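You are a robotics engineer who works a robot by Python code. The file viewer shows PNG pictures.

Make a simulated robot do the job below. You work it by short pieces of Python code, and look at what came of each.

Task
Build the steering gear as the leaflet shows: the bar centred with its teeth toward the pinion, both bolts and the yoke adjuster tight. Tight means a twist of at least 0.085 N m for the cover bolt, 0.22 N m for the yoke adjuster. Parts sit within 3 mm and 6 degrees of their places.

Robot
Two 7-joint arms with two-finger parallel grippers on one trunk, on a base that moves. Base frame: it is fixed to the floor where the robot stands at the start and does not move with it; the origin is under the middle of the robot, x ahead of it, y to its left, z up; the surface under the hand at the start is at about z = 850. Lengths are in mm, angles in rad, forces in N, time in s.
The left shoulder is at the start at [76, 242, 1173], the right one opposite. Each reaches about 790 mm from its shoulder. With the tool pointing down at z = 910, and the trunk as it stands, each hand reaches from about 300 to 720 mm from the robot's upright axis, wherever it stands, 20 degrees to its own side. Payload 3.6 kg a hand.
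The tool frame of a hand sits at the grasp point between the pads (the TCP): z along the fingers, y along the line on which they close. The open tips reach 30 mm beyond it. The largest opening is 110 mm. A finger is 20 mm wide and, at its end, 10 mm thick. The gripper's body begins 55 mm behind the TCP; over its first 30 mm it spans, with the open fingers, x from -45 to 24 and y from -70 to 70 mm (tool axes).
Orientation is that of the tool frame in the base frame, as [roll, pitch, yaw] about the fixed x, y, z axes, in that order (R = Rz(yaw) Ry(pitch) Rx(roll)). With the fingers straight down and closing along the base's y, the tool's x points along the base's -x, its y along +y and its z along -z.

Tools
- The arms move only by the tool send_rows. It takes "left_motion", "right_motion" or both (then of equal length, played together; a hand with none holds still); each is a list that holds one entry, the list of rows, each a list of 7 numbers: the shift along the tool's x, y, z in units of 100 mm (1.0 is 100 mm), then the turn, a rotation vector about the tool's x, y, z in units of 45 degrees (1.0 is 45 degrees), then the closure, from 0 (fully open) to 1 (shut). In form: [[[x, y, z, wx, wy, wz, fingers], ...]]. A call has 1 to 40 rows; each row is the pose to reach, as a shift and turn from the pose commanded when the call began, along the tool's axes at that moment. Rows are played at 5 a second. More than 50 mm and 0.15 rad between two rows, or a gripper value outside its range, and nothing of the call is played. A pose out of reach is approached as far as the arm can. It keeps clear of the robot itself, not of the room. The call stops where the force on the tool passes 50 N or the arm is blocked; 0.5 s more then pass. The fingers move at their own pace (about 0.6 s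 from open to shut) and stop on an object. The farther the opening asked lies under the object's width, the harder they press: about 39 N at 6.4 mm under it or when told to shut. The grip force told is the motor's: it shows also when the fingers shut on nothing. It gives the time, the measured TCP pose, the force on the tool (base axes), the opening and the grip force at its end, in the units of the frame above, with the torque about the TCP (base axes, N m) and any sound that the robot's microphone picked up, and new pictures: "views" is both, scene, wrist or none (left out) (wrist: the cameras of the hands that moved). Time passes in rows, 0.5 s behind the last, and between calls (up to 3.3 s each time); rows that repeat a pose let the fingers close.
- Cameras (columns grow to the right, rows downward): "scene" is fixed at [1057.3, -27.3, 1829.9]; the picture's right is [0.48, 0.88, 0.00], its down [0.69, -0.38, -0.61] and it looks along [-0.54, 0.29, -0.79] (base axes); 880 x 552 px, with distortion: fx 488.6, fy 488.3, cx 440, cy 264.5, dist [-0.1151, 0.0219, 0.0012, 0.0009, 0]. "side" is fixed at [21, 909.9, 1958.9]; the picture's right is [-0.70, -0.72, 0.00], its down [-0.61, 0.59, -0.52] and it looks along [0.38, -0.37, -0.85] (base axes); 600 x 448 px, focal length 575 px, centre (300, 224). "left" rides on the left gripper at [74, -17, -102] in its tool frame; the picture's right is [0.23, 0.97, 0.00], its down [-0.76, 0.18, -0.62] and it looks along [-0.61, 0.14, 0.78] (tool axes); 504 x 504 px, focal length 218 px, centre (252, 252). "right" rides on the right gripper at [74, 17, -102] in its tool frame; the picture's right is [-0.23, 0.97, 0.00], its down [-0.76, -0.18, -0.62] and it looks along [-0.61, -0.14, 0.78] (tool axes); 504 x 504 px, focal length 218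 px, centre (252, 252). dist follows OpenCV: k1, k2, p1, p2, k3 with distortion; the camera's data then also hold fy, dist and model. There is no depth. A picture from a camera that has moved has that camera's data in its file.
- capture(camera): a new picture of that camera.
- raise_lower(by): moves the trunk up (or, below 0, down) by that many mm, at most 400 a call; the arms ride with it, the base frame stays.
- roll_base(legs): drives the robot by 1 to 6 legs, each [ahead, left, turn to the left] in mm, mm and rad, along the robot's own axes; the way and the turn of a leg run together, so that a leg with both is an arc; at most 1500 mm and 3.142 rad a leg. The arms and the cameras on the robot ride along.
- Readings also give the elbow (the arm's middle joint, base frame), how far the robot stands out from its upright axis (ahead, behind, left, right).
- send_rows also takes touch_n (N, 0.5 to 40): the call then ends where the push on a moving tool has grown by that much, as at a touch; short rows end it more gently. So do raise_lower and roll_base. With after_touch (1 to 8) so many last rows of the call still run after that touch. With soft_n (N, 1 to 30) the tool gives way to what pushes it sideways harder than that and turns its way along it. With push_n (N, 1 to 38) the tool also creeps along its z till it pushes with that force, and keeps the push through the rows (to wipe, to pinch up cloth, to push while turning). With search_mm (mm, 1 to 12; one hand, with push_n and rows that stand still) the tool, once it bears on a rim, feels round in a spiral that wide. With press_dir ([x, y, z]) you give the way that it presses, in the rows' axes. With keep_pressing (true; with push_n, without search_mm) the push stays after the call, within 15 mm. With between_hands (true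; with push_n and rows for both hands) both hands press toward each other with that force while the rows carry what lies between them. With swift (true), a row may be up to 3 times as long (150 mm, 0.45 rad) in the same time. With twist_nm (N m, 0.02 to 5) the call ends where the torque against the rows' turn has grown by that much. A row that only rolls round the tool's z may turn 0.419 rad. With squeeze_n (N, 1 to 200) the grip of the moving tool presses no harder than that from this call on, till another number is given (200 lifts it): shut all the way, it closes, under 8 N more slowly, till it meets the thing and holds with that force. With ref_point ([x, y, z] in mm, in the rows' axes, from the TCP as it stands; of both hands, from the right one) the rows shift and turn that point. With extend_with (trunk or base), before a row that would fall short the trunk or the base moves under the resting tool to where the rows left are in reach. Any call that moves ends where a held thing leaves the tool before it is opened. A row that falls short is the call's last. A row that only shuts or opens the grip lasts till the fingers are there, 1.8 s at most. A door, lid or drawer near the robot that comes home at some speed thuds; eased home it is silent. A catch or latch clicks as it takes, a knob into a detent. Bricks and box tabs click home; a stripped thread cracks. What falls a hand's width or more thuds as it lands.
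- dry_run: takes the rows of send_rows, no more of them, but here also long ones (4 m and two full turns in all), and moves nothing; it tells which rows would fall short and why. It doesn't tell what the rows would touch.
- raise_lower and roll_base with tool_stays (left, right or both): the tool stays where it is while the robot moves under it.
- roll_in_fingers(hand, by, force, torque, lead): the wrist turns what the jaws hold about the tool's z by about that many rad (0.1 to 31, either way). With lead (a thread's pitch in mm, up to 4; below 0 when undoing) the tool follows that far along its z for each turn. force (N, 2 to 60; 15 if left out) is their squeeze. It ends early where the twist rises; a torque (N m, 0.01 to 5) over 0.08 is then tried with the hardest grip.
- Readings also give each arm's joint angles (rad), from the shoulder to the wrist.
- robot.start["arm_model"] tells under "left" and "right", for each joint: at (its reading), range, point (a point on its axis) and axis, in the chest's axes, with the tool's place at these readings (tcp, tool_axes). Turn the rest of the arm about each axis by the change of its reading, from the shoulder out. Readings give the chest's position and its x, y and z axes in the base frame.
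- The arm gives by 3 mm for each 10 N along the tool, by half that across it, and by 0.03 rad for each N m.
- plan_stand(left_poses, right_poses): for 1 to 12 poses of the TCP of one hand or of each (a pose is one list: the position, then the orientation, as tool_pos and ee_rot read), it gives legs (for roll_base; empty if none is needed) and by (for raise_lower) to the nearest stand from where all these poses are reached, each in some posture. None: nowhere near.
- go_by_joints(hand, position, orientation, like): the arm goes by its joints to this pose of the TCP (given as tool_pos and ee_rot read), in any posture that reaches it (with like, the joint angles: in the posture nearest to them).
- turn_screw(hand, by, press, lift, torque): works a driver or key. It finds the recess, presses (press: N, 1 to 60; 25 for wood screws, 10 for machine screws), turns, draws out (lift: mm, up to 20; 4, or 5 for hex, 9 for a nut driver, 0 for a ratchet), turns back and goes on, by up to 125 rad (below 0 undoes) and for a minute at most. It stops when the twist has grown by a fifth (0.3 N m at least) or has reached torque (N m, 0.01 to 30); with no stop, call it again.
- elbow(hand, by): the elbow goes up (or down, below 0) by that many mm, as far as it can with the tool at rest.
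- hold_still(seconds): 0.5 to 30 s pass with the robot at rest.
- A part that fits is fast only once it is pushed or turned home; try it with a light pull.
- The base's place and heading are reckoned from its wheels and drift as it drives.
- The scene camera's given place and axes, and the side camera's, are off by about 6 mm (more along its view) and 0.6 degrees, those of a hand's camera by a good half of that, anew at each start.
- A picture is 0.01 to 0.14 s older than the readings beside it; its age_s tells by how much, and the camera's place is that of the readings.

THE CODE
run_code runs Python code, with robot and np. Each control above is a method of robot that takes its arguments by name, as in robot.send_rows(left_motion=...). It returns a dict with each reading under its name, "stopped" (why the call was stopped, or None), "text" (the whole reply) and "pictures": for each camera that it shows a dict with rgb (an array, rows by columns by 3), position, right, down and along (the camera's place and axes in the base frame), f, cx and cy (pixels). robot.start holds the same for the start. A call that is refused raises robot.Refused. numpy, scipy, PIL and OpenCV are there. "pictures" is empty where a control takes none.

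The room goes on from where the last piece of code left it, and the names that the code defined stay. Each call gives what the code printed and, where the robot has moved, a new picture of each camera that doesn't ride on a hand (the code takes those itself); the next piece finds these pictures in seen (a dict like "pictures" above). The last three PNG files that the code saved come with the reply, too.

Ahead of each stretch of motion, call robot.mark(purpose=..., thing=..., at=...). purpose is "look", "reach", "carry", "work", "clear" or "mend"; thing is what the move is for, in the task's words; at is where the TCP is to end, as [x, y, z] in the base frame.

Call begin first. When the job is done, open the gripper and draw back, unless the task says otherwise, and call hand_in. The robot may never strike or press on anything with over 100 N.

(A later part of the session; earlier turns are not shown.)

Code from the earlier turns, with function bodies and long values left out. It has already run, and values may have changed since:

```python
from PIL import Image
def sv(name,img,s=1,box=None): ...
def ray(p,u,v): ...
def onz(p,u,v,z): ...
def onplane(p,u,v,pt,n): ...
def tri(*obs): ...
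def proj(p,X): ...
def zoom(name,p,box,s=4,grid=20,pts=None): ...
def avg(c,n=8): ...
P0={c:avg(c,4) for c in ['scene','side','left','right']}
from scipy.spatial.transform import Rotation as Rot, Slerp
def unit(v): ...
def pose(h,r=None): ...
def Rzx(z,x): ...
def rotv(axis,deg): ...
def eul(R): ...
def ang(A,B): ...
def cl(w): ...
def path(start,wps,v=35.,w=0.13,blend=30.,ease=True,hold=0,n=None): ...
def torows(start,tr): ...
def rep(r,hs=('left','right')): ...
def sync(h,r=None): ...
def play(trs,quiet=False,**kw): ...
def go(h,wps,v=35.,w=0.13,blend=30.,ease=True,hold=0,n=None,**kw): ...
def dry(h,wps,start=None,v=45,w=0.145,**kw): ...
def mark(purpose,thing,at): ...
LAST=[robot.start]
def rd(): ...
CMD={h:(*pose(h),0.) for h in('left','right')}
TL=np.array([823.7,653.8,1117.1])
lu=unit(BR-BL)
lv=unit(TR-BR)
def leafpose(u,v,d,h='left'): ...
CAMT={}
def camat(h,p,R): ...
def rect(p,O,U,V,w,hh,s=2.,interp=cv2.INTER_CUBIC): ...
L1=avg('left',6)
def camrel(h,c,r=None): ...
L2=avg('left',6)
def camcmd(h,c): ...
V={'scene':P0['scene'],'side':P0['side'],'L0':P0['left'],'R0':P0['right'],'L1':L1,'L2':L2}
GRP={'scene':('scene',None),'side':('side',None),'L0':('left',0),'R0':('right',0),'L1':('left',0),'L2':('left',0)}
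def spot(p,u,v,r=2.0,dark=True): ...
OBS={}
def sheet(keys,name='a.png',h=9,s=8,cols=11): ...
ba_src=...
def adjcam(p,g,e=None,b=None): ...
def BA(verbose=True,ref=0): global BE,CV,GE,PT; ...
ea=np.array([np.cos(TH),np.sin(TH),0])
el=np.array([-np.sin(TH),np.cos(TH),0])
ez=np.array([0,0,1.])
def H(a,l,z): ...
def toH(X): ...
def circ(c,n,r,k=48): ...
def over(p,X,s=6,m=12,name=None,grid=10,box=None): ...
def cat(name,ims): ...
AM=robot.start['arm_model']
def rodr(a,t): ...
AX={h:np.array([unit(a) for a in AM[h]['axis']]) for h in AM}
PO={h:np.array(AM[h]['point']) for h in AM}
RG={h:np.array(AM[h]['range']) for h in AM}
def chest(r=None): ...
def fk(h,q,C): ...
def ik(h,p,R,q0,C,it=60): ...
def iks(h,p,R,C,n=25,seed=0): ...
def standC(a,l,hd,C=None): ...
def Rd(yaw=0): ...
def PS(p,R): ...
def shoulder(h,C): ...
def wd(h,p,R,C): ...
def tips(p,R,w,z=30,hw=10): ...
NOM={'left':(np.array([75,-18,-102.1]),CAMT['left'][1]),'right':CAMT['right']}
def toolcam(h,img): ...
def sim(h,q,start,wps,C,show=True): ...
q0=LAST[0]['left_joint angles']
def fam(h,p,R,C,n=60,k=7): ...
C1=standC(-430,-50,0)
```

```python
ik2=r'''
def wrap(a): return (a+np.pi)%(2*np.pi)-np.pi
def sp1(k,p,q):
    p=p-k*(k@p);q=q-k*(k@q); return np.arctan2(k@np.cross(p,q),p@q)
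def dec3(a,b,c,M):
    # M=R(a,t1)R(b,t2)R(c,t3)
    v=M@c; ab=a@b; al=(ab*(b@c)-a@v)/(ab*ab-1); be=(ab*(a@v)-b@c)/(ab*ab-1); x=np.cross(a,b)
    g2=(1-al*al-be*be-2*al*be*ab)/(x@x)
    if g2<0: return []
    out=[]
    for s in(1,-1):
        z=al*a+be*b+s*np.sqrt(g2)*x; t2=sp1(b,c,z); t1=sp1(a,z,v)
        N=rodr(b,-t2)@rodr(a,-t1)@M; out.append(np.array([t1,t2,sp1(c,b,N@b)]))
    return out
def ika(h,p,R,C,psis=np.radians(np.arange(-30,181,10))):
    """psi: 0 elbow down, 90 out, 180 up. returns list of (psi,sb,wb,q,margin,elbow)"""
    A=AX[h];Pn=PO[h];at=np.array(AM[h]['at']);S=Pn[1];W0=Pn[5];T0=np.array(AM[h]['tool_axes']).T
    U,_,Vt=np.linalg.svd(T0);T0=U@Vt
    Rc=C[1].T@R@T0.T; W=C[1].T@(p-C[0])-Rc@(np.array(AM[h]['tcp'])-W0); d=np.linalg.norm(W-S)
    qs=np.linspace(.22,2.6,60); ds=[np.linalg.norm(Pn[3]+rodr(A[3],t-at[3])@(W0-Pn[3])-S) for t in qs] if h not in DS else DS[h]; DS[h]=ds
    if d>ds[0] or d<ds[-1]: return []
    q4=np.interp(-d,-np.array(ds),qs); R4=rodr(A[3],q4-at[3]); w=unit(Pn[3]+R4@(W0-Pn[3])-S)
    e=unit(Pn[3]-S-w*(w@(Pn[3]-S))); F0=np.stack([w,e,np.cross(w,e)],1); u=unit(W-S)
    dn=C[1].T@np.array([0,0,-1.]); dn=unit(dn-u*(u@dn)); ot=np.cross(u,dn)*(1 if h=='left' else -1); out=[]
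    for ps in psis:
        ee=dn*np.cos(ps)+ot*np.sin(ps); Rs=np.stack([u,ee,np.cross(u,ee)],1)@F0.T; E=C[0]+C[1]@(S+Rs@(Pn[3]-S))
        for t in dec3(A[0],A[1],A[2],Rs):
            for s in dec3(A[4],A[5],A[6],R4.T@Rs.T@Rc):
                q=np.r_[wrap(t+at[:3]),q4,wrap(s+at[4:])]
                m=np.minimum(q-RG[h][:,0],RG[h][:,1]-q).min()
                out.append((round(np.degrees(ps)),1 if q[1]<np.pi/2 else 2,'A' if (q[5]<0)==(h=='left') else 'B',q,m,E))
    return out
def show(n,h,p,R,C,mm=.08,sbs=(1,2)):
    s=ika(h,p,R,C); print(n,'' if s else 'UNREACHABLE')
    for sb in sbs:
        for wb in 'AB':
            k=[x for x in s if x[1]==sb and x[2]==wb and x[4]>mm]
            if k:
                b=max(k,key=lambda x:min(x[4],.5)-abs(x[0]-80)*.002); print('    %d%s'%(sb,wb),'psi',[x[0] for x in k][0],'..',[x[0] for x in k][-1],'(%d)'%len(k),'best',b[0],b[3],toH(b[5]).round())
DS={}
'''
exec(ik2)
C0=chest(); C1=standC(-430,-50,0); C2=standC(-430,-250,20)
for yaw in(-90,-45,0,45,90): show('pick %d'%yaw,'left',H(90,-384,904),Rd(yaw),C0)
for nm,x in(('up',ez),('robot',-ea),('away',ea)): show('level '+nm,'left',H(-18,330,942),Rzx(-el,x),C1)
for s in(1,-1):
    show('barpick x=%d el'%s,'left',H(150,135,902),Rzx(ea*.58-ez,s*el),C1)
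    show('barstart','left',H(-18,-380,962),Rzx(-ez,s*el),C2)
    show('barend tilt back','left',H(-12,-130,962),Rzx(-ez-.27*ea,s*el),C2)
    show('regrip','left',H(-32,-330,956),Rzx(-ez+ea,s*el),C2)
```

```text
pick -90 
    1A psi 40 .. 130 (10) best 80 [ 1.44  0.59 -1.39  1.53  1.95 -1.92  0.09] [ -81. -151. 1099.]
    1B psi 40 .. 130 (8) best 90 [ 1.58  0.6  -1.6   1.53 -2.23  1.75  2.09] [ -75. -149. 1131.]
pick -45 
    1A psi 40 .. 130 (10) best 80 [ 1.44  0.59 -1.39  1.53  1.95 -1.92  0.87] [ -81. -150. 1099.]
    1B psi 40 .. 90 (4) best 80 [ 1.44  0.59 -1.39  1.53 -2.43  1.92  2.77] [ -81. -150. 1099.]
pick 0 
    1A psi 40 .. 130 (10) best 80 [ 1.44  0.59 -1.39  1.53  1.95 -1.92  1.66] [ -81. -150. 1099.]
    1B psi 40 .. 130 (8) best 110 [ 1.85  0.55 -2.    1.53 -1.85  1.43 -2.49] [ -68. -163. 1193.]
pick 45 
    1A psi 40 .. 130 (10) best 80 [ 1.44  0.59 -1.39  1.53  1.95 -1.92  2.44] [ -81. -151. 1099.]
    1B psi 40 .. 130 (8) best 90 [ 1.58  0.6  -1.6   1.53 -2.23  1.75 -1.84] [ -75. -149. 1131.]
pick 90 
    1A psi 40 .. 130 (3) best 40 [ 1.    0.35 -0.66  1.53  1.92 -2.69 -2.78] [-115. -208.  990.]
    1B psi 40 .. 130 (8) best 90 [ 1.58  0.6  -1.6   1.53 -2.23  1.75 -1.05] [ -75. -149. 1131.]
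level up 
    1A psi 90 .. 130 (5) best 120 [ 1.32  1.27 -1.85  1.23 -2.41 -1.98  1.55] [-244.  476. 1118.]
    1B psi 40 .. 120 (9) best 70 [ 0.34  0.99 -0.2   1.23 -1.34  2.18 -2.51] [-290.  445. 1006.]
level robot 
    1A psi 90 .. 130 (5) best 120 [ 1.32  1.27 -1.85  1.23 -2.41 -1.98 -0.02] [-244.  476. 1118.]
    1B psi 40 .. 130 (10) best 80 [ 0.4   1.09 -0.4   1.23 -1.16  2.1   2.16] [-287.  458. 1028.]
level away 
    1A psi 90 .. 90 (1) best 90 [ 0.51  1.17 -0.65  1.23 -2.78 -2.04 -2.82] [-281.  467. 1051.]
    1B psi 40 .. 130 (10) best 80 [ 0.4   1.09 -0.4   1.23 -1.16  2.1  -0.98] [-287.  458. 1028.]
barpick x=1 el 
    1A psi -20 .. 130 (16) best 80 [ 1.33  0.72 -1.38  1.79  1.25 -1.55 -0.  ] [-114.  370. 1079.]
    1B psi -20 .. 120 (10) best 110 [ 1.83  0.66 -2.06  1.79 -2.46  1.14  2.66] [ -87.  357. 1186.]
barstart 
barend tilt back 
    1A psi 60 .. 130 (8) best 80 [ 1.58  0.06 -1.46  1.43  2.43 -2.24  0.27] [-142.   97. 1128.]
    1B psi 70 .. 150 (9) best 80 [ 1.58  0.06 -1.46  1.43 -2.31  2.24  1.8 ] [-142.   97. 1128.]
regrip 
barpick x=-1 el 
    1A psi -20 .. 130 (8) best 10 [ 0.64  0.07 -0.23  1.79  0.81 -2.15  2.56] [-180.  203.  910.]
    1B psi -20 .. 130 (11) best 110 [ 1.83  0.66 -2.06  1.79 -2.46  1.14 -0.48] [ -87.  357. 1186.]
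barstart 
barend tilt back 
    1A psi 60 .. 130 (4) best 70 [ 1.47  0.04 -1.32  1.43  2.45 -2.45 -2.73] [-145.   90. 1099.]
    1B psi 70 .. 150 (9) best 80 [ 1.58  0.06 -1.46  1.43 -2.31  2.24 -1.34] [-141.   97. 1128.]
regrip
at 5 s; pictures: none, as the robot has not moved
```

```python
def jpath(h,qa,qb,C,n=11,pr=True):
    pa=fk(h,qa,C)[0];pb=fk(h,qb,C)[0];u=unit(pb-pa);L=np.linalg.norm(pb-pa);mx=0;zmin=1e9
    for s in np.linspace(0,1,n):
        p,R,ps,ax=fk(h,np.array(qa)*(1-s)+np.array(qb)*s,C); d=np.linalg.norm(p-pa-u*np.clip((p-pa)@u,0,L)); mx=max(mx,d); zmin=min(zmin,p[2])
        if pr: print('   %.1f'%s,'tcpH',toH(p).round(),'z',R[:,2],'wrist',toH(ps[5]).round(),'dev %.0f'%d)
    return mx,zmin
def pick_q(h,p,R,C,sb,wb,psi):
    return [x for x in ika(h,p,R,C,[np.radians(psi)]) if x[1]==sb and x[2]==wb][0][3]
qa=np.array(LAST[0]['left_joint angles'])
qb=pick_q('left',H(70,-370,1060),Rd(45),C0,1,'B',100); print(qb)
jpath('left',qa,qb,C0)
# search a via posture
rs=np.random.RandomState(1); best=[]
for i in range(4000):
    s=rs.uniform(.3,.7); qm=qa*(1-s)+qb*s+rs.randn(7)*[.5,.3,.5,.4,.5,.4,0]; qm[3]+=.5
    if np.minimum(qm-RG['left'][:,0],RG['left'][:,1]-qm).min()<.15: continue
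    ps=np.array([fk('left',qa*(1-t)+qm*t,C0)[0] for t in np.linspace(0,1,6)]+[fk('left',qm*(1-t)+qb*t,C0)[0] for t in np.linspace(.2,1,5)])
    if ps[1:,2].min()<1055 or toH(ps)[1:,0].max()>270: continue
    best.append((np.linalg.norm(np.diff(ps,axis=0),axis=1).sum()+40*(np.abs(qm-qa).max()+np.abs(qb-qm).max()),qm))
best.sort(key=lambda x:x[0]); print(best[0]); qm=best[0][1]
jpath('left',qa,qm,C0,6); jpath('left',qm,qb,C0,6)
C1=standC(-440,30,8)
show('level up','left',H(-18,330,942),Rzx(-el,ez),C1)
for s in(1,-1):
    show('barpick x=%d el'%s,'right',H(150,135,902),Rzx(ea*.58-ez,s*el),C1)
    show('barstart','right',H(-18,-380,962),Rzx(-ez,s*el),C1)
    show('barend tilt back','right',H(-12,-130,962),Rzx(-ez-.27*ea,s*el),C1)
    show('regrip','right',H(-32,-330,956),Rzx(-ez+ea,s*el),C1)
```

```text
[ 2.04  0.66 -1.77  1.65 -1.93  1.89 -1.88]
   0.0 tcpH [ 282. -139. 1042.] z [ 0.59  0.08 -0.8 ] wrist [ 169. -141. 1195.] dev 0
   0.1 tcpH [ 273.    8. 1151.] z [ 0.79  0.32 -0.53] wrist [ 117.  -34. 1252.] dev 183
   0.2 tcpH [ 226.  106. 1209.] z [ 0.88  0.39 -0.28] wrist [  51.   53. 1263.] dev 302
   0.3 tcpH [ 182.  144. 1205.] z [ 0.94  0.31 -0.13] wrist [  -3.  107. 1230.] dev 341
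   0.4 tcpH [ 164.  113. 1160.] z [ 0.99  0.08 -0.06] wrist [ -26.  120. 1171.] dev 302
   0.5 tcpH [ 165.   18. 1108.] z [ 0.97 -0.26 -0.03] wrist [ -11.   89. 1114.] dev 207
   0.6 tcpH [ 160. -118. 1075.] z [ 0.77 -0.64 -0.05] wrist [  30.   20. 1084.] dev 107
   0.7 tcpH [ 130. -255. 1057.] z [ 0.4  -0.9  -0.19] wrist [  75.  -76. 1093.] dev 34
   0.8 tcpH [  87. -349. 1044.] z [ 0.02 -0.87 -0.48] wrist [ 102. -183. 1135.] dev 15
   0.9 tcpH [  61. -383. 1036.] z [-0.14 -0.54 -0.83] wrist [  99. -286. 1194.] dev 29
   1.0 tcpH [  70. -370. 1060.] z [ 0.  0. -1.] wrist [  70. -370. 1250.] dev 0
(np.float64(810.0731726072551), array([ 0.38,  1.99, -0.2 ,  2.2 ,  0.63, -0.11, -0.27]))
   0.0 tcpH [ 282. -139. 1042.] z [ 0.59  0.08 -0.8 ] wrist [ 169. -141. 1195.] dev 0
   0.2 tcpH [ 266. -107. 1111.] z [ 0.72  0.17 -0.67] wrist [ 126. -122. 1239.] dev 64
   0.4 tcpH [ 235.  -95. 1160.] z [ 0.83  0.16 -0.54] wrist [  75. -105. 1263.] dev 96
   0.6 tcpH [ 193. -110. 1188.] z [ 0.9   0.05 -0.43] wrist [  22.  -98. 1269.] dev 94
   0.8 tcpH [ 143. -153. 1202.] z [ 0.94 -0.14 -0.32] wrist [ -30. -105. 1263.] dev 59
   1.0 tcpH [  80. -220. 1209.] z [ 0.89 -0.39 -0.22] wrist [ -80. -125. 1250.] dev 0
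   0.0 tcpH [  80. -220. 1209.] z [ 0.89 -0.39 -0.22] wrist [ -80. -125. 1250.] dev 0
   0.2 tcpH [  69. -225. 1211.] z [ 0.77 -0.64 -0.01] wrist [ -61.  -87. 1212.] dev 12
   0.4 tcpH [  52. -286. 1171.] z [ 0.48 -0.88 -0.02] wrist [ -18. -109. 1176.] dev 32
   0.6 tcpH [  30. -362. 1112.] z [ 0.1  -0.94 -0.31] wrist [  33. -181. 1172.] dev 52
   0.8 tcpH [  28. -396. 1057.] z [-0.12 -0.64 -0.76] wrist [  65. -278. 1201.] dev 49
   1.0 tcpH [  70. -370. 1060.] z [ 0.  0. -1.] wrist [  70. -370. 1250.] dev 0
level up 
    1A psi 100 .. 130 (4) best 120 [ 1.55  0.98 -2.11  1.35 -2.43 -1.66  1.37] [-242.  545. 1124.]
    1B psi 10 .. 130 (13) best 80 [ 0.81  0.96 -0.92  1.35 -0.93  1.72 -2.35] [-295.  534. 1025.]
barpick x=1 el 
    1A psi 10 .. 140 (10) best 110 [ 1.75 -0.03 -1.97  1.25 -2.37  1.37 -0.35] [ -23. -125. 1167.]
    1B psi 50 .. 140 (10) best 90 [ 1.56  0.02 -1.68  1.25  1.39 -1.6  -2.74] [ -25. -139. 1117.]
barstart 
    1A psi 70 .. 90 (3) best 80 [-0.21  1.38  0.42  2.07 -2.42  2.1  -1.73] [-276. -507. 1119.]
    1B psi 80 .. 90 (2) best 80 [-0.21  1.38  0.42  2.07  2.16 -2.1   2.85] [-276. -507. 1119.]
    2A psi 90 .. 150 (7) best 90 [ 2.16  1.65 -2.05  2.07 -2.22  1.87 -1.59] [-276. -512. 1161.]
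    2B psi 90 .. 150 (7) best 110 [ 0.26  1.83 -0.35  2.07  2.11 -1.46  2.56] [-264. -502. 1244.]
barend tilt back 
    1A psi 70 .. 120 (6) best 80 [ 1.44  0.87 -1.31  2.01 -2.25  2.21 -1.07] [ -83. -392. 1117.]
    1B psi 70 .. 90 (3) best 80 [ 1.44  0.87 -1.31  2.01  2.46 -2.21 -2.65] [ -83. -392. 1117.]
    2A psi 110 .. 120 (2) best 120 [-0.9   2.41  0.83  2.01 -1.5   1.4  -0.86] [ -77. -362. 1276.]
regrip 
barpick x=-1 el 
    1A psi 10 .. 120 (8) best 100 [ 1.66  0.   -1.83  1.25 -2.54  1.48  2.7 ] [ -23. -133. 1142.]
    1B psi 10 .. 140 (14) best 80 [ 1.46  0.03 -1.54  1.25  1.31 -1.7   0.37] [ -31. -140. 1091.]
barstart 
    1A psi 70 .. 90 (3) best 80 [-0.21  1.38  0.42  2.07 -2.42  2.1   1.41] [-276. -507. 1119.]
    1B psi 60 .. 90 (4) best 80 [-0.21  1.38  0.42  2.07  2.16 -2.1  -0.29] [-276. -507. 1119.]
    2A psi 90 .. 150 (7) best 90 [ 2.16  1.65 -2.05  2.07 -2.22  1.87  1.55] [-275. -512. 1161.]
    2B psi 90 .. 150 (7) best 90 [ 2.16  1.65 -2.05  2.07  2.12 -1.87 -0.4 ] [-275. -512. 1161.]
barend tilt back 
    1A psi 70 .. 120 (6) best 80 [ 1.44  0.87 -1.31  2.01 -2.25  2.21  2.07] [ -83. -392. 1117.]
    1B psi 70 .. 120 (6) best 90 [ 1.66  0.89 -1.58  2.01  2.41 -1.98  0.34] [ -79. -394. 1158.]
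    2A psi 110 .. 120 (2) best 120 [-0.9   2.41  0.83  2.01 -1.5   1.4   2.28] [ -77. -362. 1276.]
    2B psi 110 .. 120 (2) best 120 [-0.9   2.41  0.83  2.01  2.45 -1.4  -0.06] [ -77. -362. 1276.]
regrip
at 5 s; pictures: none, as the robot has not moved
```

```python
def score(h,p,R,C,wb='B',sb=1):
    s=[x for x in ika(h,p,R,C,np.radians(np.arange(50,131,20))) if x[1]==sb and x[2]==wb]
    if not s: return -1
    return max(np.minimum(x[3]-RG[h][:,0],RG[h][:,1]-x[3])[:6].min() for x in s)
tests={'pinPick':(207,-245,1030),'boreHi':(0,0,1190),'boreLo':(0,0,1020),'boltL':(0,30,1100),'seal':(202,-580,885),'yoke':(219,-711,900),'bb2':(215,-637,905),'bb1':(73,-688,905),'wash':(-97,-385,885),'key':(-100,-130,900),'sl1':(-96,-702,910),'ear1':(-61,73,990),'bear':(124,-590,885)}
sts=[(-430,-230,15),(-430,-200,10),(-430,-250,22),(-430,-280,28),(-450,-230,22),(-470,-200,22),(-430,-180,22),(-480,-250,30)]
print(' '*10,*['%15s'%str(s).replace(' ','') for s in sts])
for n,X in tests.items(): print('%-10s'%n,*['%7.2f/%-7.2f'%(score('right',H(*X),Rd(),standC(*s)),score('left',H(*X),Rd(),standC(*s))) for s in sts])
C=standC(-450,-370,0)
show('barstart L','left',H(-18,-375,962),Rd(90),C)
show('barend L','left',H(-18,-140,962),Rd(90),C)
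for nm,x in(('up',ez),('robot',-ea),('away',ea)):
    show('R end '+nm,'right',H(-18,-450,942),Rzx(el,x),C); show('R final '+nm,'right',H(-18,-175,942),Rzx(el,x),C)
```

```text
(-430,-230,15)  (-430,-200,10)  (-430,-250,22)  (-430,-280,28)  (-450,-230,22)  (-470,-200,22)  (-430,-180,22)  (-480,-250,30)
pinPick       0.57/-1.00      0.58/-1.00      0.56/-1.00      0.56/-1.00      0.57/-1.00      0.57/-1.00      0.56/-1.00      0.57/-1.00  
boreHi        0.11/0.60       0.10/0.57       0.16/0.65       0.16/0.63       0.15/0.64       0.13/0.52       0.08/0.59       0.15/0.34   
boreLo        0.22/0.70       0.20/0.61       0.34/0.70       0.40/0.69       0.42/0.69       0.52/0.61       0.58/0.65       0.57/0.45   
boltL         0.06/0.70       0.05/0.67       0.19/0.72       0.25/0.72       0.27/0.74       0.38/0.65       0.37/0.70       0.41/0.48   
seal          0.89/-1.00      0.91/-1.00      0.90/-1.00      0.92/-1.00      0.89/-1.00      0.91/-1.00      0.89/-1.00      0.88/-1.00  
yoke          0.73/-1.00     -1.00/-1.00      0.90/-1.00      0.86/-1.00      0.68/-1.00     -1.00/-1.00      0.54/-1.00      0.60/-1.00  
bb2           0.86/-1.00      0.83/-1.00      0.84/-1.00      0.86/-1.00      0.87/-1.00      0.76/-1.00      0.87/-1.00      0.88/-1.00  
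bb1           0.73/-1.00      0.87/-1.00      0.68/-1.00      0.49/-1.00      0.74/-1.00      0.77/-1.00      0.62/-1.00      0.55/-1.00  
wash         -0.06/-0.14     -0.02/-0.15     -1.00/-0.20     -1.00/-0.20     -1.00/-0.30     -0.05/-0.50     -1.00/-0.50     -1.00/-0.47  
key           0.53/0.45       0.51/0.42       0.49/0.53       0.50/0.57       0.46/0.53       0.40/0.42       0.25/0.38       0.45/0.38   
sl1           0.32/-1.00      0.43/-1.00      0.25/-1.00      0.19/-1.00      0.27/-1.00      0.29/-1.00      0.24/-1.00      0.22/-1.00  
ear1         -0.08/0.44      -0.08/0.34       0.04/0.59       0.09/0.68       0.13/0.66       0.26/0.68       0.31/0.56       0.30/0.68   
bear          0.85/-1.00      0.92/-1.00      0.74/-1.00      0.64/-1.00      0.86/-1.00      0.91/-1.00      0.79/-1.00      0.79/-1.00  
barstart L 
    1A psi 60 .. 120 (7) best 80 [ 1.56  0.23 -1.45  1.76  2.13 -2.07 -2.5 ] [ -64.  -91. 1125.]
    1B psi 70 .. 150 (9) best 90 [ 1.7   0.23 -1.6   1.76 -2.21  1.87 -0.64] [ -60.  -89. 1162.]
barend L 
    1A psi 60 .. 80 (3) best 70 [ 1.21  0.88 -1.    2.09  2.23 -2.35 -2.75] [-174.   92. 1078.]
    1B psi 70 .. 120 (6) best 80 [ 1.42  0.94 -1.27  2.09 -2.42  2.1  -1.18] [-171.  103. 1119.]
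    2A psi 130 .. 130 (1) best 130 [-0.71  2.46  0.6   2.09  2.17 -1.09  2.91] [-161.   50. 1318.]
    2B psi 110 .. 130 (3) best 120 [-0.84  2.35  0.78  2.09 -1.73  1.27 -0.84] [-162.   74. 1283.]
R end up 
    1A psi -20 .. 110 (14) best 80 [ 0.9   0.88 -1.24  1.79 -0.54  0.83 -2.11] [-214. -839. 1017.]
    1B psi -20 .. 130 (13) best 30 [ 0.35  0.4  -0.29  1.79  2.34 -1.45  2.27] [-289. -730.  892.]
R final up 
    1A psi -10 .. 90 (11) best 70 [ 1.13  0.15 -1.55  1.44 -0.16  0.33 -2.17] [-111. -633.  998.]
    1B psi -10 .. 130 (14) best 90 [ 1.35  0.12 -1.85  1.44 -2.19 -0.44  0.47] [ -82. -626. 1050.]
R end robot 
    1A psi -20 .. 130 (11) best 90 [ 1.11  0.9  -1.51  1.79 -0.27  0.8   2.4 ] [-194. -844. 1048.]
    1B psi -20 .. 130 (13) best 30 [ 0.35  0.4  -0.29  1.79  2.34 -1.45  0.7 ] [-289. -730.  892.]
R final robot 
    1A psi 60 .. 130 (8) best 80 [ 1.24  0.14 -1.7   1.44  0.35  0.35  2.13] [ -95. -632. 1024.]
    1B psi -10 .. 130 (14) best 90 [ 1.35  0.12 -1.85  1.44 -2.19 -0.44 -1.1 ] [ -82. -626. 1050.]
R end away 
    1A psi -20 .. 130 (16) best 80 [ 0.9   0.88 -1.24  1.79 -0.54  0.83 -0.54] [-214. -839. 1017.]
    1B psi -20 .. 130 (13) best 30 [ 0.34  0.4  -0.29  1.79  2.34 -1.45 -2.44] [-289. -730.  892.]
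R final away 
    1A psi -10 .. 130 (15) best 80 [ 1.24  0.14 -1.7   1.44  0.35  0.35 -1.01] [ -95. -632. 1024.]
    1B psi -10 .. 130 (13) best 90 [ 1.35  0.12 -1.85  1.44 -2.19 -0.44  2.04] [ -82. -626. 1050.]
at 5 s; pictures: none, as the robot has not moved
```

```python
def gj(h,p,R,q=None):
    kw={} if q is None else dict(like=[float(x) for x in q])
    r=robot.go_by_joints(hand=h,position=[float(x) for x in p],orientation=[float(x) for x in eul(R)],**kw)
    LAST[0]=r; CMD[h]=(np.array(p,float),R,CMD[h][2]); pp,RR=pose(h,r)
    if r['stopped'] or np.linalg.norm(pp-p)>5: sync(h,r)
    rep(r,[h]); return r
pb_=H(90,-380,1050); qb=pick_q('left',pb_,Rd(45),C0,1,'B',100)
print(jpath('left',qm,qb,C0,6))
pm,Rm,_,_=fk('left',qm,C0)
mark('reach','white bush',H(90,-384,904))
r=gj('left',pm,Rot.from_matrix(Rm).as_matrix(),qm)
if not r['stopped']: r=gj('left',pb_,Rd(45),qb)
REL={'left':[],'right':[]}; TP={}
def snap(name,h,stand,n=4):
    c=avg(h,n); V[name]=c; GRP[name]=(h,stand); REL[h].append(camrel(h,c)); TP[name]=pose(h); return c
c=snap('L3','left',0); sv('a.png',c['rgb'],2.5,(0,0,504,320)); print(REL['left'][-1])
```

```text
0.0 tcpH [  80. -220. 1209.] z [ 0.89 -0.39 -0.22] wrist [ -80. -125. 1250.] dev 0
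   0.2 tcpH [  76. -220. 1208.] z [ 0.78 -0.62 -0.  ] wrist [ -57.  -84. 1209.] dev 4
   0.4 tcpH [  65. -280. 1164.] z [ 0.5  -0.87 -0.02] wrist [  -9. -105. 1168.] dev 21
   0.6 tcpH [  49. -361. 1102.] z [ 0.13 -0.94 -0.31] wrist [  46. -180. 1160.] dev 46
   0.8 tcpH [  48. -402. 1045.] z [-0.11 -0.65 -0.76] wrist [  82. -282. 1189.] dev 48
   1.0 tcpH [  90. -380. 1050.] z [ 0.  0. -1.] wrist [  90. -380. 1240.] dev 0
(np.float64(47.628014978090505), np.float64(1045.1674662189475))
t 8.1 stopped: None
  left [ 509.8  342.6 1208.8] rot [1.789, -0.067, 1.146] F [-0.6, -0.2, -0.2] T [-0.02, 0.0, -0.03] w 110.1 gf 0.1 q [0.382, 1.981, -0.199, 2.201, 0.639, -0.112, -0.279]
t 11.5 stopped: None
  left [ 539.8  183.9 1050.4] rot [3.136, 0.003, -2.235] F [-0.6, -0.2, 0.0] T [0.02, 0.01, -0.03] w 110.1 gf 0.1 q [2.005, 0.599, -1.773, 1.538, -1.937, 1.871, -1.922]
(array([  73.15,  -15.92, -101.51]), array([ 0.02, -0.04, -0.03]))
at 12 s; pictures: scene, side, a.png
```

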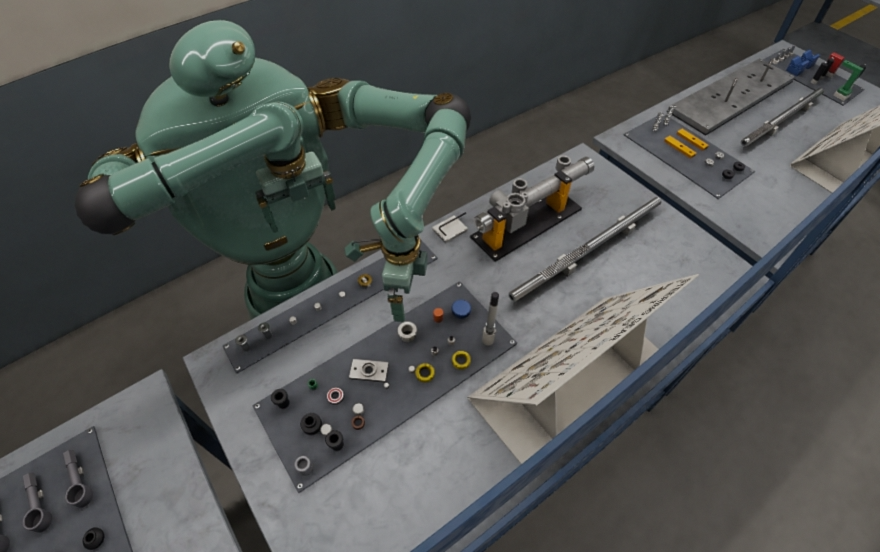

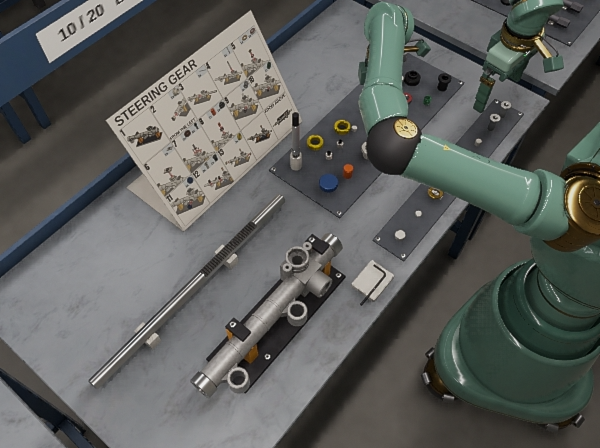

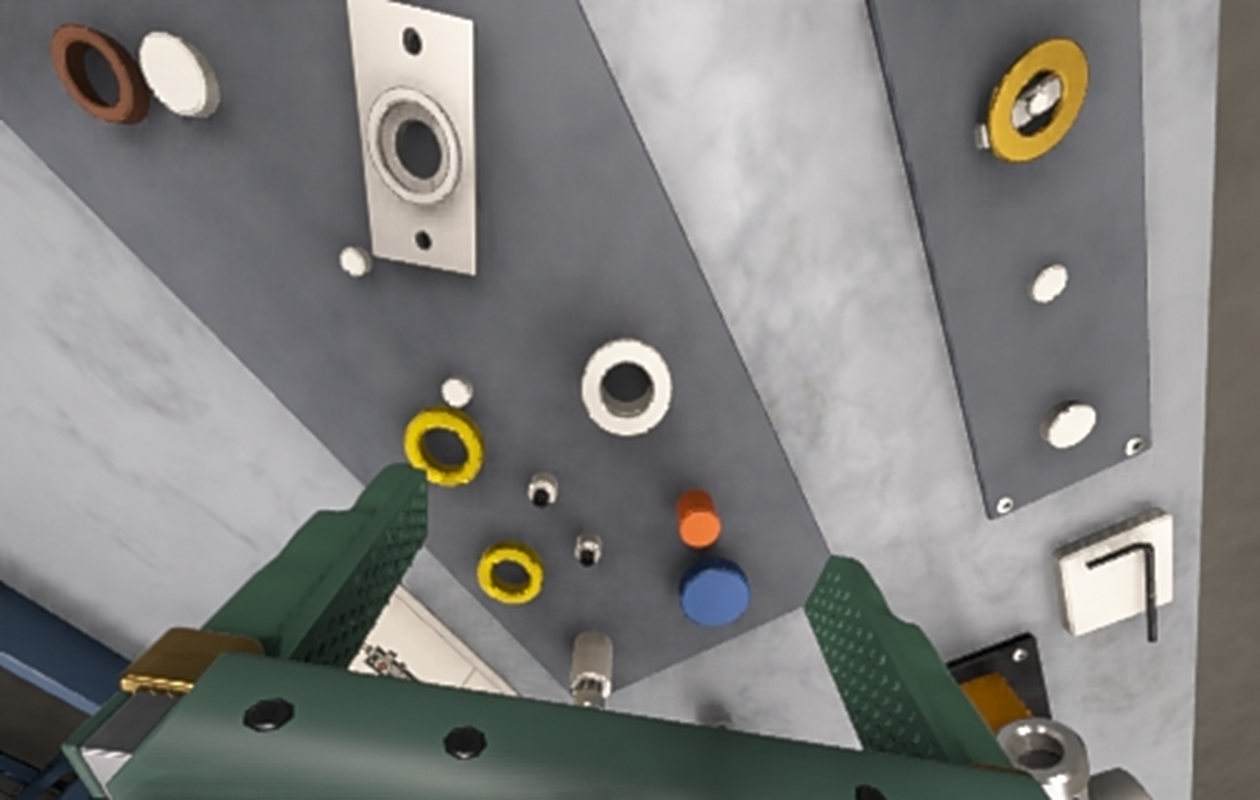

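```python
fit_src=r'''
from scipy.ndimage import map_coordinates, gaussian_filter
def cam(v): return adjcam(V[v],GE[GRP[v][0]],None,BE.get(GRP[v][1])) if v not in CV else CV[v]
def edges(p,Pts,Dirs,rng,pol=0,sig=.6):
    img=gaussian_filter((p['rgb']/255.)**1.0,(sig,sig,0)); t=np.linspace(-rng,rng,41)
    X=Pts[:,None]+Dirs[:,None]*t[None,:,None]; q=proj(p,X.reshape(-1,3))
    I=np.stack([map_coordinates(img[...,k],[q[:,1],q[:,0]],order=3,mode='nearest') for k in range(3)],-1).reshape(len(Pts),41,3)
    G=np.gradient(I,axis=1); g=np.linalg.norm(G,axis=2)
    if pol: g=g*(np.sign(G.sum(2))==pol)
    i=g[:,1:-1].argmax(1)+1; a=np.arange(len(Pts)); y0,y1,y2=g[a,i-1],g[a,i],g[a,i+1]
    d=np.clip(.5*(y0-y2)/(y0-2*y1+y2-1e-12),-1,1); tt=t[i]+d*(t[1]-t[0]); ok=(i>1)&(i<39)
    qq=q.reshape(len(Pts),41,2)[a,i]; ok&=(qq>1).all(1)&(qq[:,0]<p['rgb'].shape[1]-2)&(qq[:,1]<p['rgb'].shape[0]-2)
    return tt,y1*ok
def fitcirc(p,c,n,r,rng=2.5,pol=0,mask=None,fixr=False,it=3):
    n=unit(n); a=unit(np.cross(n,[0.3,0.5,0.81])); b=np.cross(n,a); c=np.array(c,float)
    t=np.linspace(0,2*np.pi,90,endpoint=False); D=np.cos(t)[:,None]*a+np.sin(t)[:,None]*b
    if mask is not None: k=np.array([bool(mask(d)) for d in D]); D=D[k]; t=t[k]
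    for k in range(it):
        tt,w=edges(p,c+r*D,D,rng if k==0 else max(rng*.6,.8),pol); w=np.minimum(w/(np.median(w[w>0])+1e-9),1.)
        A=np.c_[np.cos(t),np.sin(t),np.ones_like(t)*(not fixr)]; ww=w.copy()
        for j in range(8):
            x=np.linalg.lstsq(A*ww[:,None],tt*ww,rcond=None)[0]; e=tt-A@x; s=max(1.5*np.median(np.abs(e[w>0])),.05); ww=w/(1+(e/(2*s))**2)
        c=c+a*x[0]+b*x[1]; r=r+x[2]
    return c,r,s
def addc(name,v,uv,z,r,rng=2.5,pol=0,mask=None,n=None,sg=.25,pr=True,fixr=False):
    p=cam(v); n=ez if n is None else n
    pt=np.array([0,0,z]) if np.isscalar(z) else np.array(z)
    c=onplane(p,*uv,pt,n) if uv is not None else pt
    c,r,s=fitcirc(p,c,n,r,rng,pol,mask,fixr); OBS[(name,v)]=(*proj(p,c),sg)
    if pr: print(name,v,'H',toH(c),'r %.2f s %.2f'%(r,s))
    DBG.setdefault(v,[]).append(np.vstack([circ(c,n,r,24),c])); return c,r
def dbg(v,name='a.png',s=3,box=(0,0,504,320),grid=20):
    zoom(name,cam(v),box,s,grid,proj(cam(v),np.vstack(DBG[v])) if DBG.get(v) else None)
DBG={}
'''
exec(fit_src)
v='L3'
for n,uv,z,r,pol in[('bush',(250.5,154.5),880,20.5,-1),('washer',(415,40),862,19,-1),('seal',(39.5,29.5),861,14,0),('y1',(204,230),866,20,0),('y2',(177,178),866,20,0),('blue',(286,238),871,20,0),('orange',(279.5,211.5),882,10,-1),
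  ('cv1',(164.5,16),860,3,1),('cv2',(169,95.5),860,3,1),('p1',(428.5,170),861,11.5,-1),('p2',(419.5,113),858,7,-1),('tA',(401.7,201.8),853,4.5,-1),('tB',(453.5,178),853,4.5,-1),('fA',(408,262),857,5,-1)]:
    addc(n,v,uv,z,r,2,pol)
OBS[('b1',v)]=(234.5,222.5,.5);OBS[('b2',v)]=(216,198.5,.5)
dbg(v); BA()
for n in('bush','washer','seal','y1','blue','tA','tC','sC','sB','hR'): print(n,toH(PT[n]))
```

```text
bush L3 H [  89.79 -382.29  880.  ] r 21.15 s 0.25
washer L3 H [ -97.53 -382.28  862.  ] r 16.74 s 0.13
seal L3 H [ 198.83 -576.21  861.  ] r 13.37 s 0.61
y1 L3 H [ 212.53 -324.71  866.  ] r 20.05 s 0.26
y2 L3 H [ 190.5  -405.47  866.  ] r 20.00 s 0.18
blue L3 H [ 109.98 -246.84  871.  ] r 20.36 s 0.54
orange L3 H [  94.15 -299.69  882.  ] r 10.92 s 0.14
cv1 L3 H [  94.42 -522.15  860.  ] r 3.43 s 0.05
cv2 L3 H [ 134.73 -477.13  860.  ] r 3.23 s 0.07
p1 L3 H [ -96.55 -237.58  861.  ] r 11.00 s 0.15
p2 L3 H [ -96.08 -313.09  858.  ] r 7.04 s 0.14
tA L3 H [ -62.18 -201.66  853.  ] r 4.51 s 0.43
tB L3 H [-129.46 -201.36  853.  ] r 4.79 s 0.43
fA L3 H [-50.62 -71.89 857.  ] r 4.68 s 0.33
{'scene': array([6.8 , 7.94, 4.43, 0.4 , 0.15, 0.4 ]), 'side': array([ 3.3 , -4.33,  0.07, -0.33, -0.25, -0.29]), 'left': array([ 1.07,  0.41, -0.72,  0.14, -0.1 , -0.04]), 'right': array([-0.57, -1.33, -0.61, -0.24, -0.06,  0.02])} {}
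L0 rms 0.35 []
L3 rms 0.13 []
R0 rms 0.30 []
scene rms 0.34 [('barL', 1.3)]
side rms 0.27 []
bush [  88.37 -382.97  878.63]
washer [ -99.16 -383.9   862.64]
seal [ 199.9  -578.91  857.69]
y1 [ 211.12 -325.08  865.04]
blue [ 108.43 -246.29  868.97]
tA [ -64.49 -202.64  852.62]
tC [ -64.53 -736.97  849.45]
sC [  42.53 -737.1   848.07]
sB [ 240.79 -202.1   853.02]
hR [ -1.56 -28.93 989.11]
at 12 s; pictures: a.png
```

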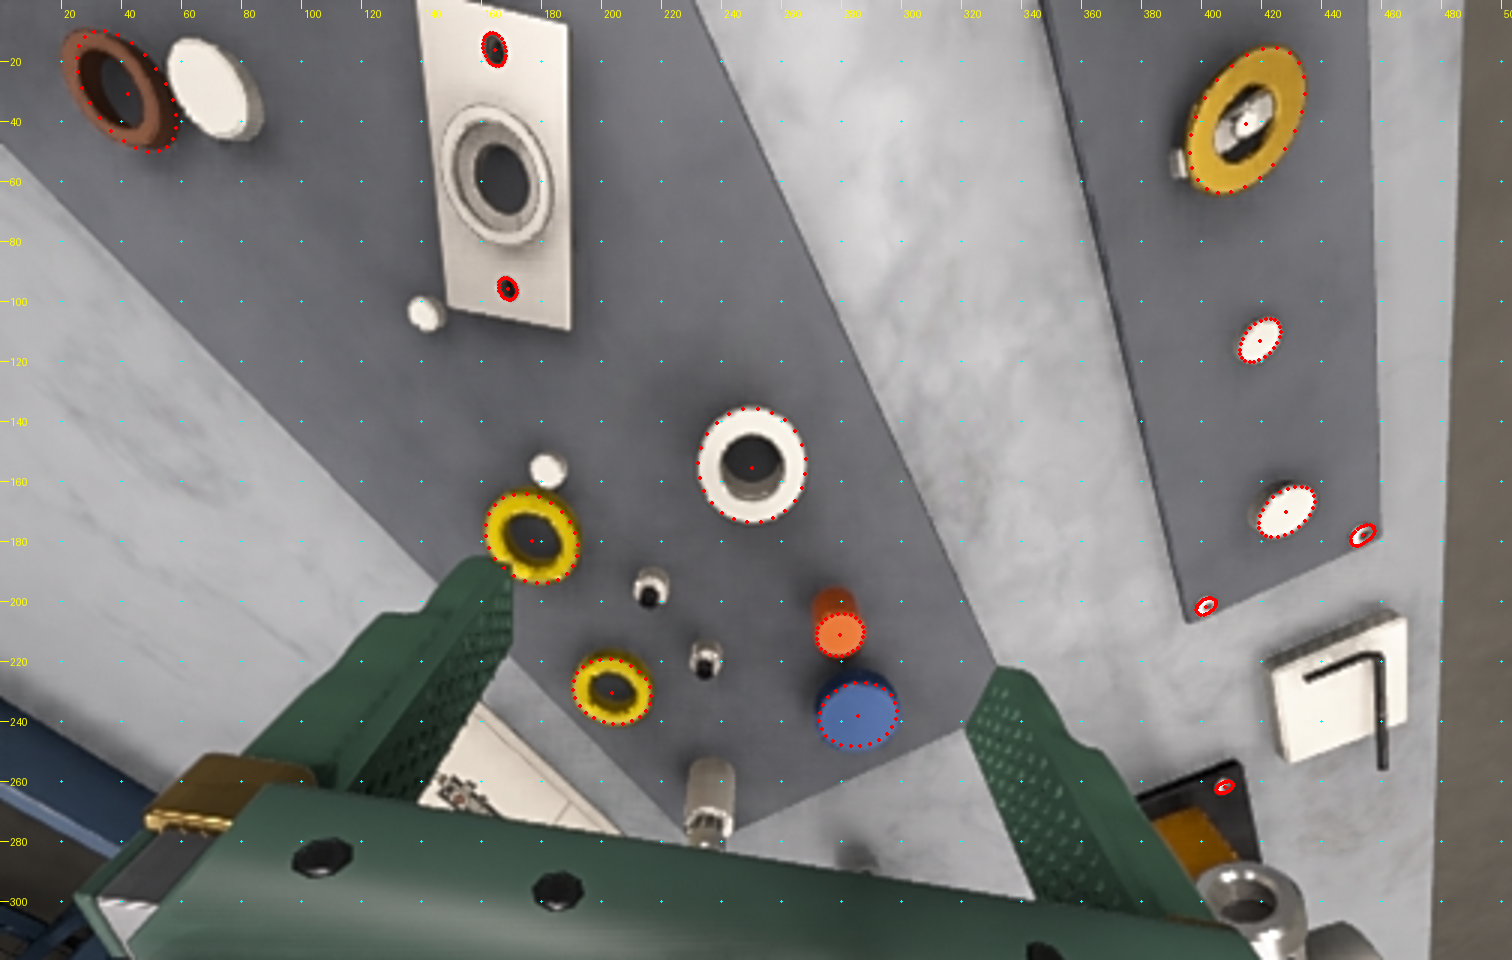

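```python
ZEQ=[['sA','sB','sC','tA','tB','tC','tD'],['cv1','cv2'],['y1','y2'],['ear1','ear2'],['hR','hL','pb'],['clR','clL'],['sl1','sl2'],['b1','b2'],['bb1','bb2'],['barR','barL']]
ba_src=ba_src.replace("+[x[:o]/pri])","+[x[:o]/pri]+[(X[g,2]-X[g,2].mean())/.25 for g in zg])").replace("    def res(x):","    zg=[[names.index(n) for n in g if n in names] for g in ZEQ]; zg=[g for g in zg if len(g)>1]\n    def res(x):").replace("[.4,.4,.4,.08,.08,.08]","[.8,.8,.8,.12,.12,.12]")
exec(ba_src); OBS[('seal','L3')]=(37.3,28.8,.6); BA(); print(toH(PT['bush']),toH(PT['tA']))
pbush=PT['bush'].copy()
r=go('left',[(np.r_[pbush[:2],935],Rd(45),cl(64))])
c=snap('L4','left',0); print(REL['left'][-1])
v='L4'; addc('bush',v,None,pbush,21.1,3,-1); addc('bushin',v,None,pbush,11.5,3,1)
dbg(v)
```

```text
{'scene': array([ 9.44,  5.25,  5.54,  0.25, -0.03,  0.55]), 'side': array([ 1.63, -0.12,  1.08, -0.11, -0.14, -0.43]), 'left': array([ 0.78,  0.01, -0.56,  0.14, -0.15, -0.17]), 'right': array([-0.44, -1.31, -1.51, -0.45, -0.15, -0.13])} {}
L0 rms 0.36 []
L3 rms 0.13 []
R0 rms 0.29 []
scene rms 0.33 [('barL', 1.1)]
side rms 0.32 []
[  88.28 -384.17  880.23] [ -64.41 -204.23  853.04]
t 13.1 stopped: None
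  left [538.  180.7 936.3] rot [3.138, -0.001, -2.234] F [-0.4, 0.1, 1.0] T [0.01, -0.02, 0.0] w 63.9 gf 0.1 q [1.778, 0.593, -1.798, 1.553, -2.019, 1.648, -1.778]
   | left joints allow a turn about the tool's z of: [1.222, -5.236]
(array([  74.63,  -18.27, -100.79]), array([-0.12,  0.08, -0.16]))
bush L4 H [  88.32 -383.64  880.23] r 20.95 s 0.16
bushin L4 H [  88.43 -383.63  880.23] r 12.67 s 0.16
at 13 s; pictures: scene, side, a.png
```

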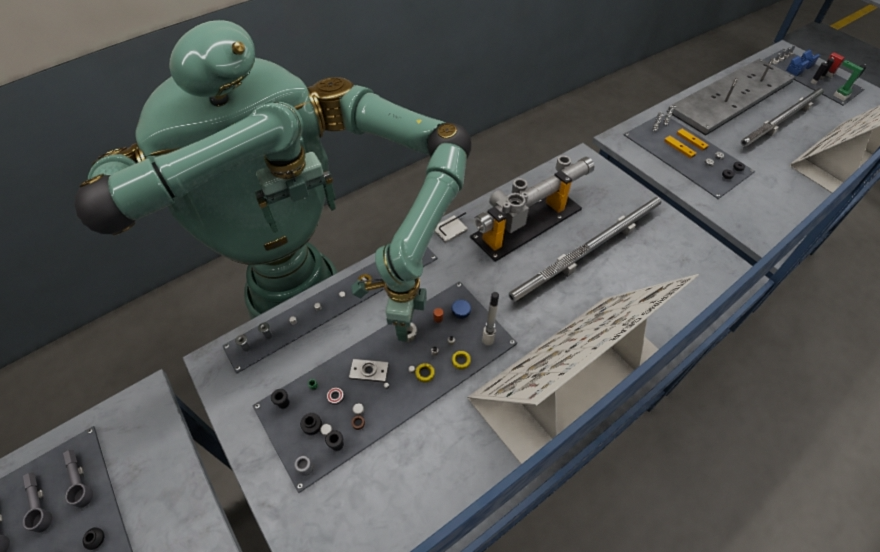

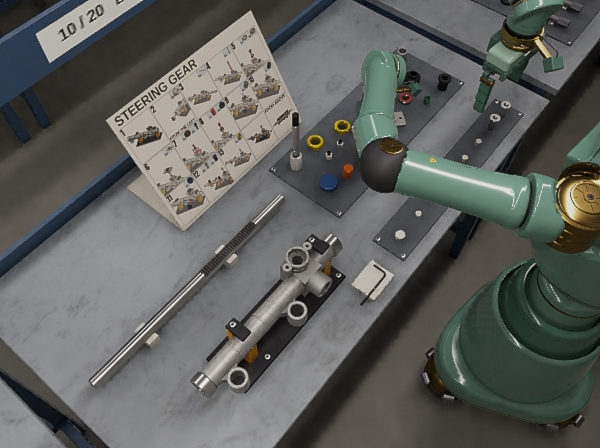

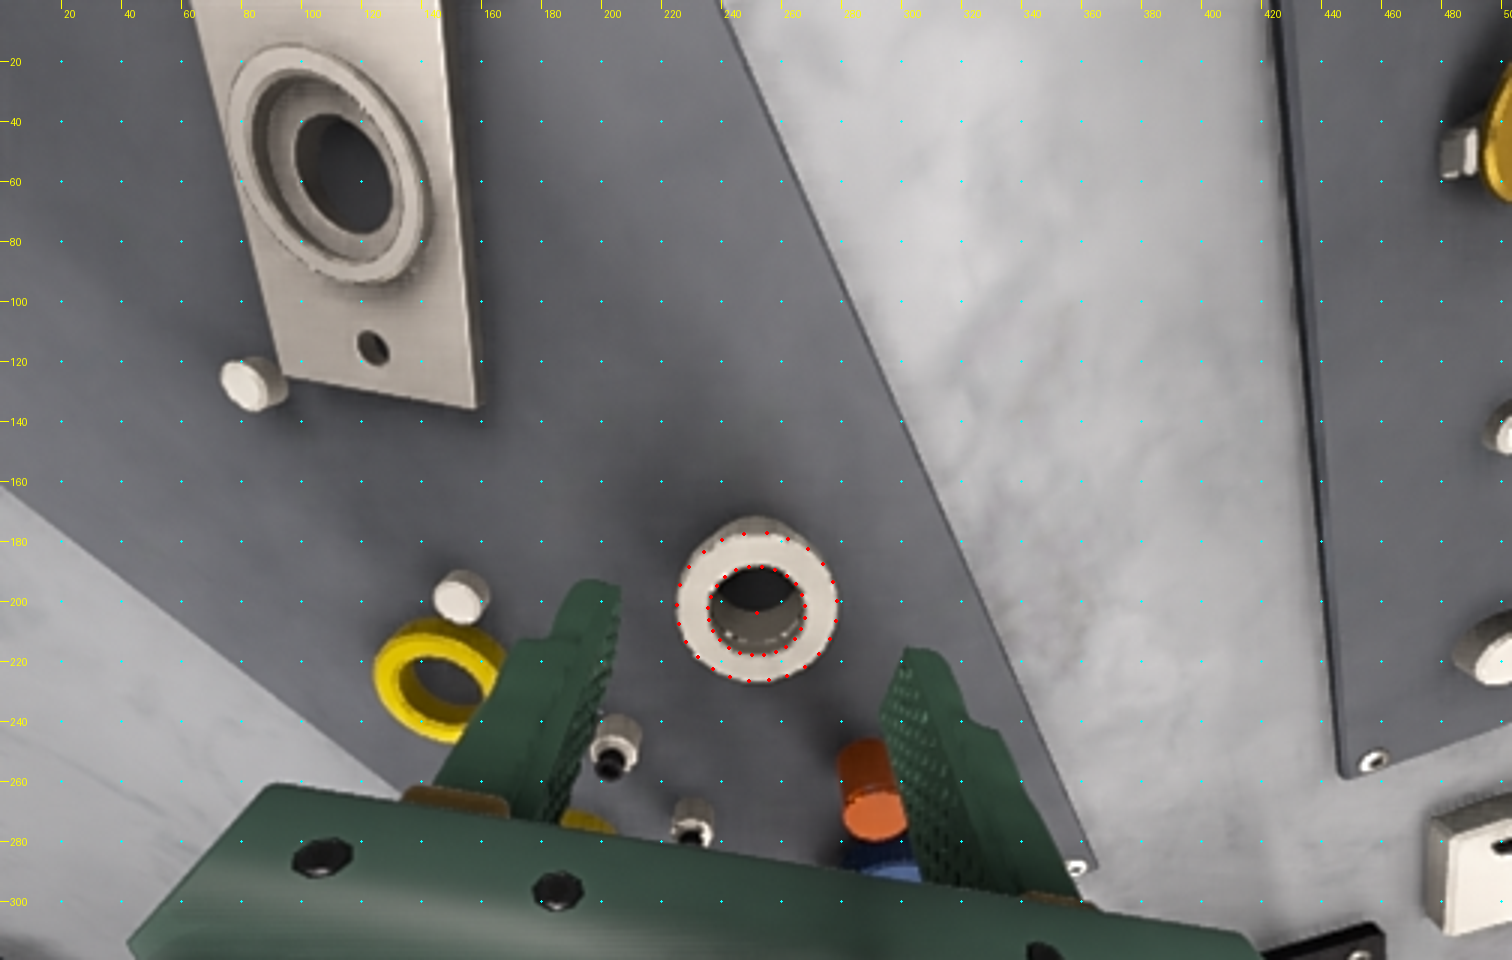

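```python
v='L4'; DBG[v]=[]
addc('cv2',v,None,PT['cv2'],3.3,2,1); addc('tA',v,None,PT['tA'],4.5,2,-1); addc('sA',v,(358.5,289),853,4.5,2,-1)
addc('pg1',v,(82,128),861,5.5,2,-1); addc('pg1','L3',(141,104),861,5.5,2,-1)
addc('pg2',v,(152,200.5),861,6.5,2,-1); addc('pg2','L3',(182,157),861,6.5,2,-1)
addc('cvb',v,(108,52),866,17,2,0); addc('cvb','L3',(165,57),866,17,2,0)
addc('y2',v,None,PT['y2'],20,2,0,mask=lambda d:d@ea>0.3 or d@el<-.5)
OBS[('b2',v)]=(203,255,.5); OBS[('orange',v)]=(291.5,271.2,.5)
BA()
print(camcmd('left',V['L4']), Rd(45).T@(V['L3']['position']-pb_))
for v in('L0','L3','L4'):
    a=adjcam(V[v],GE['left']); print(v,CV[v]['position']-a['position'])
for n in('bush','cvb','cv2','pg1','pg2','b2','y2','orange','tA'): print(n,toH(PT[n]))
b=PT['bush']
X=np.vstack([circ(b,ez,21),circ(b-ez*8,ez,21),circ(b-ez*28,ez,17)])
cat('a.png',[over(CV['scene'],X,14,5),over(CV['R0'],X,12,5),over(CV['L4'],X,7,5)])
cat('b.png',[zoom(None,CV['scene'],(392,316,422,346),14,0),zoom(None,CV['R0'],(312,210,346,244),12,0),Image.fromarray(rect(L1,TL-lv*30+lu*140,lu,-lv,32,24,18))])
```

```text
cv2 L4 H [ 133.92 -478.42  860.75] r 3.40 s 0.06
tA L4 H [ -64.2  -204.83  853.04] r 4.39 s 0.39
sA L4 H [  42.74 -204.22  853.  ] r 4.06 s 0.37
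pg1 L4 H [ 166.12 -489.23  861.  ] r 5.10 s 0.10
pg1 L3 H [ 165.64 -489.72  861.  ] r 5.09 s 0.20
pg2 L4 H [ 165.66 -423.97  861.  ] r 6.61 s 0.09
pg2 L3 H [ 165.58 -424.57  861.  ] r 6.55 s 0.12
cvb L4 H [ 111.65 -501.64  866.  ] r 15.99 s 0.48
cvb L3 H [ 112.4  -500.76  866.  ] r 15.57 s 0.53
y2 L4 H [ 189.17 -406.44  866.02] r 20.06 s 0.24
{'scene': array([ 9.42,  5.06,  5.99,  0.25, -0.02,  0.55]), 'side': array([ 1.98, -0.15,  1.06, -0.11, -0.15, -0.42]), 'left': array([ 0.66, -0.14, -0.67,  0.1 , -0.12, -0.13]), 'right': array([-0.35, -1.36, -1.56, -0.45, -0.14, -0.13])} {}
L0 rms 0.37 []
L3 rms 0.42 [('cvb', 1.7)]
L4 rms 0.29 []
R0 rms 0.30 []
scene rms 0.33 [('barL', 1.0)]
side rms 0.33 []
(array([  73.82,  -18.01, -102.1 ]), array([-0.11,  0.28, -0.07])) [  73.3   -16.97 -101.6 ]
L0 [ 0.24  0.31 -0.48]
L3 [-0.19 -0.19  0.52]
L4 [ 0.16 -0.22  0.03]
bush [  88.19 -384.03  880.81]
cvb [ 110.97 -501.06  867.92]
cv2 [ 133.51 -478.53  861.21]
pg1 [ 165.21 -489.19  862.04]
pg2 [ 165.18 -424.3   861.69]
b2 [ 159.34 -359.58  872.56]
y2 [ 189.02 -406.72  866.21]
orange [  92.61 -301.21  881.27]
tA [ -64.43 -204.08  853.17]
at 13 s; pictures: a.png, b.png
```

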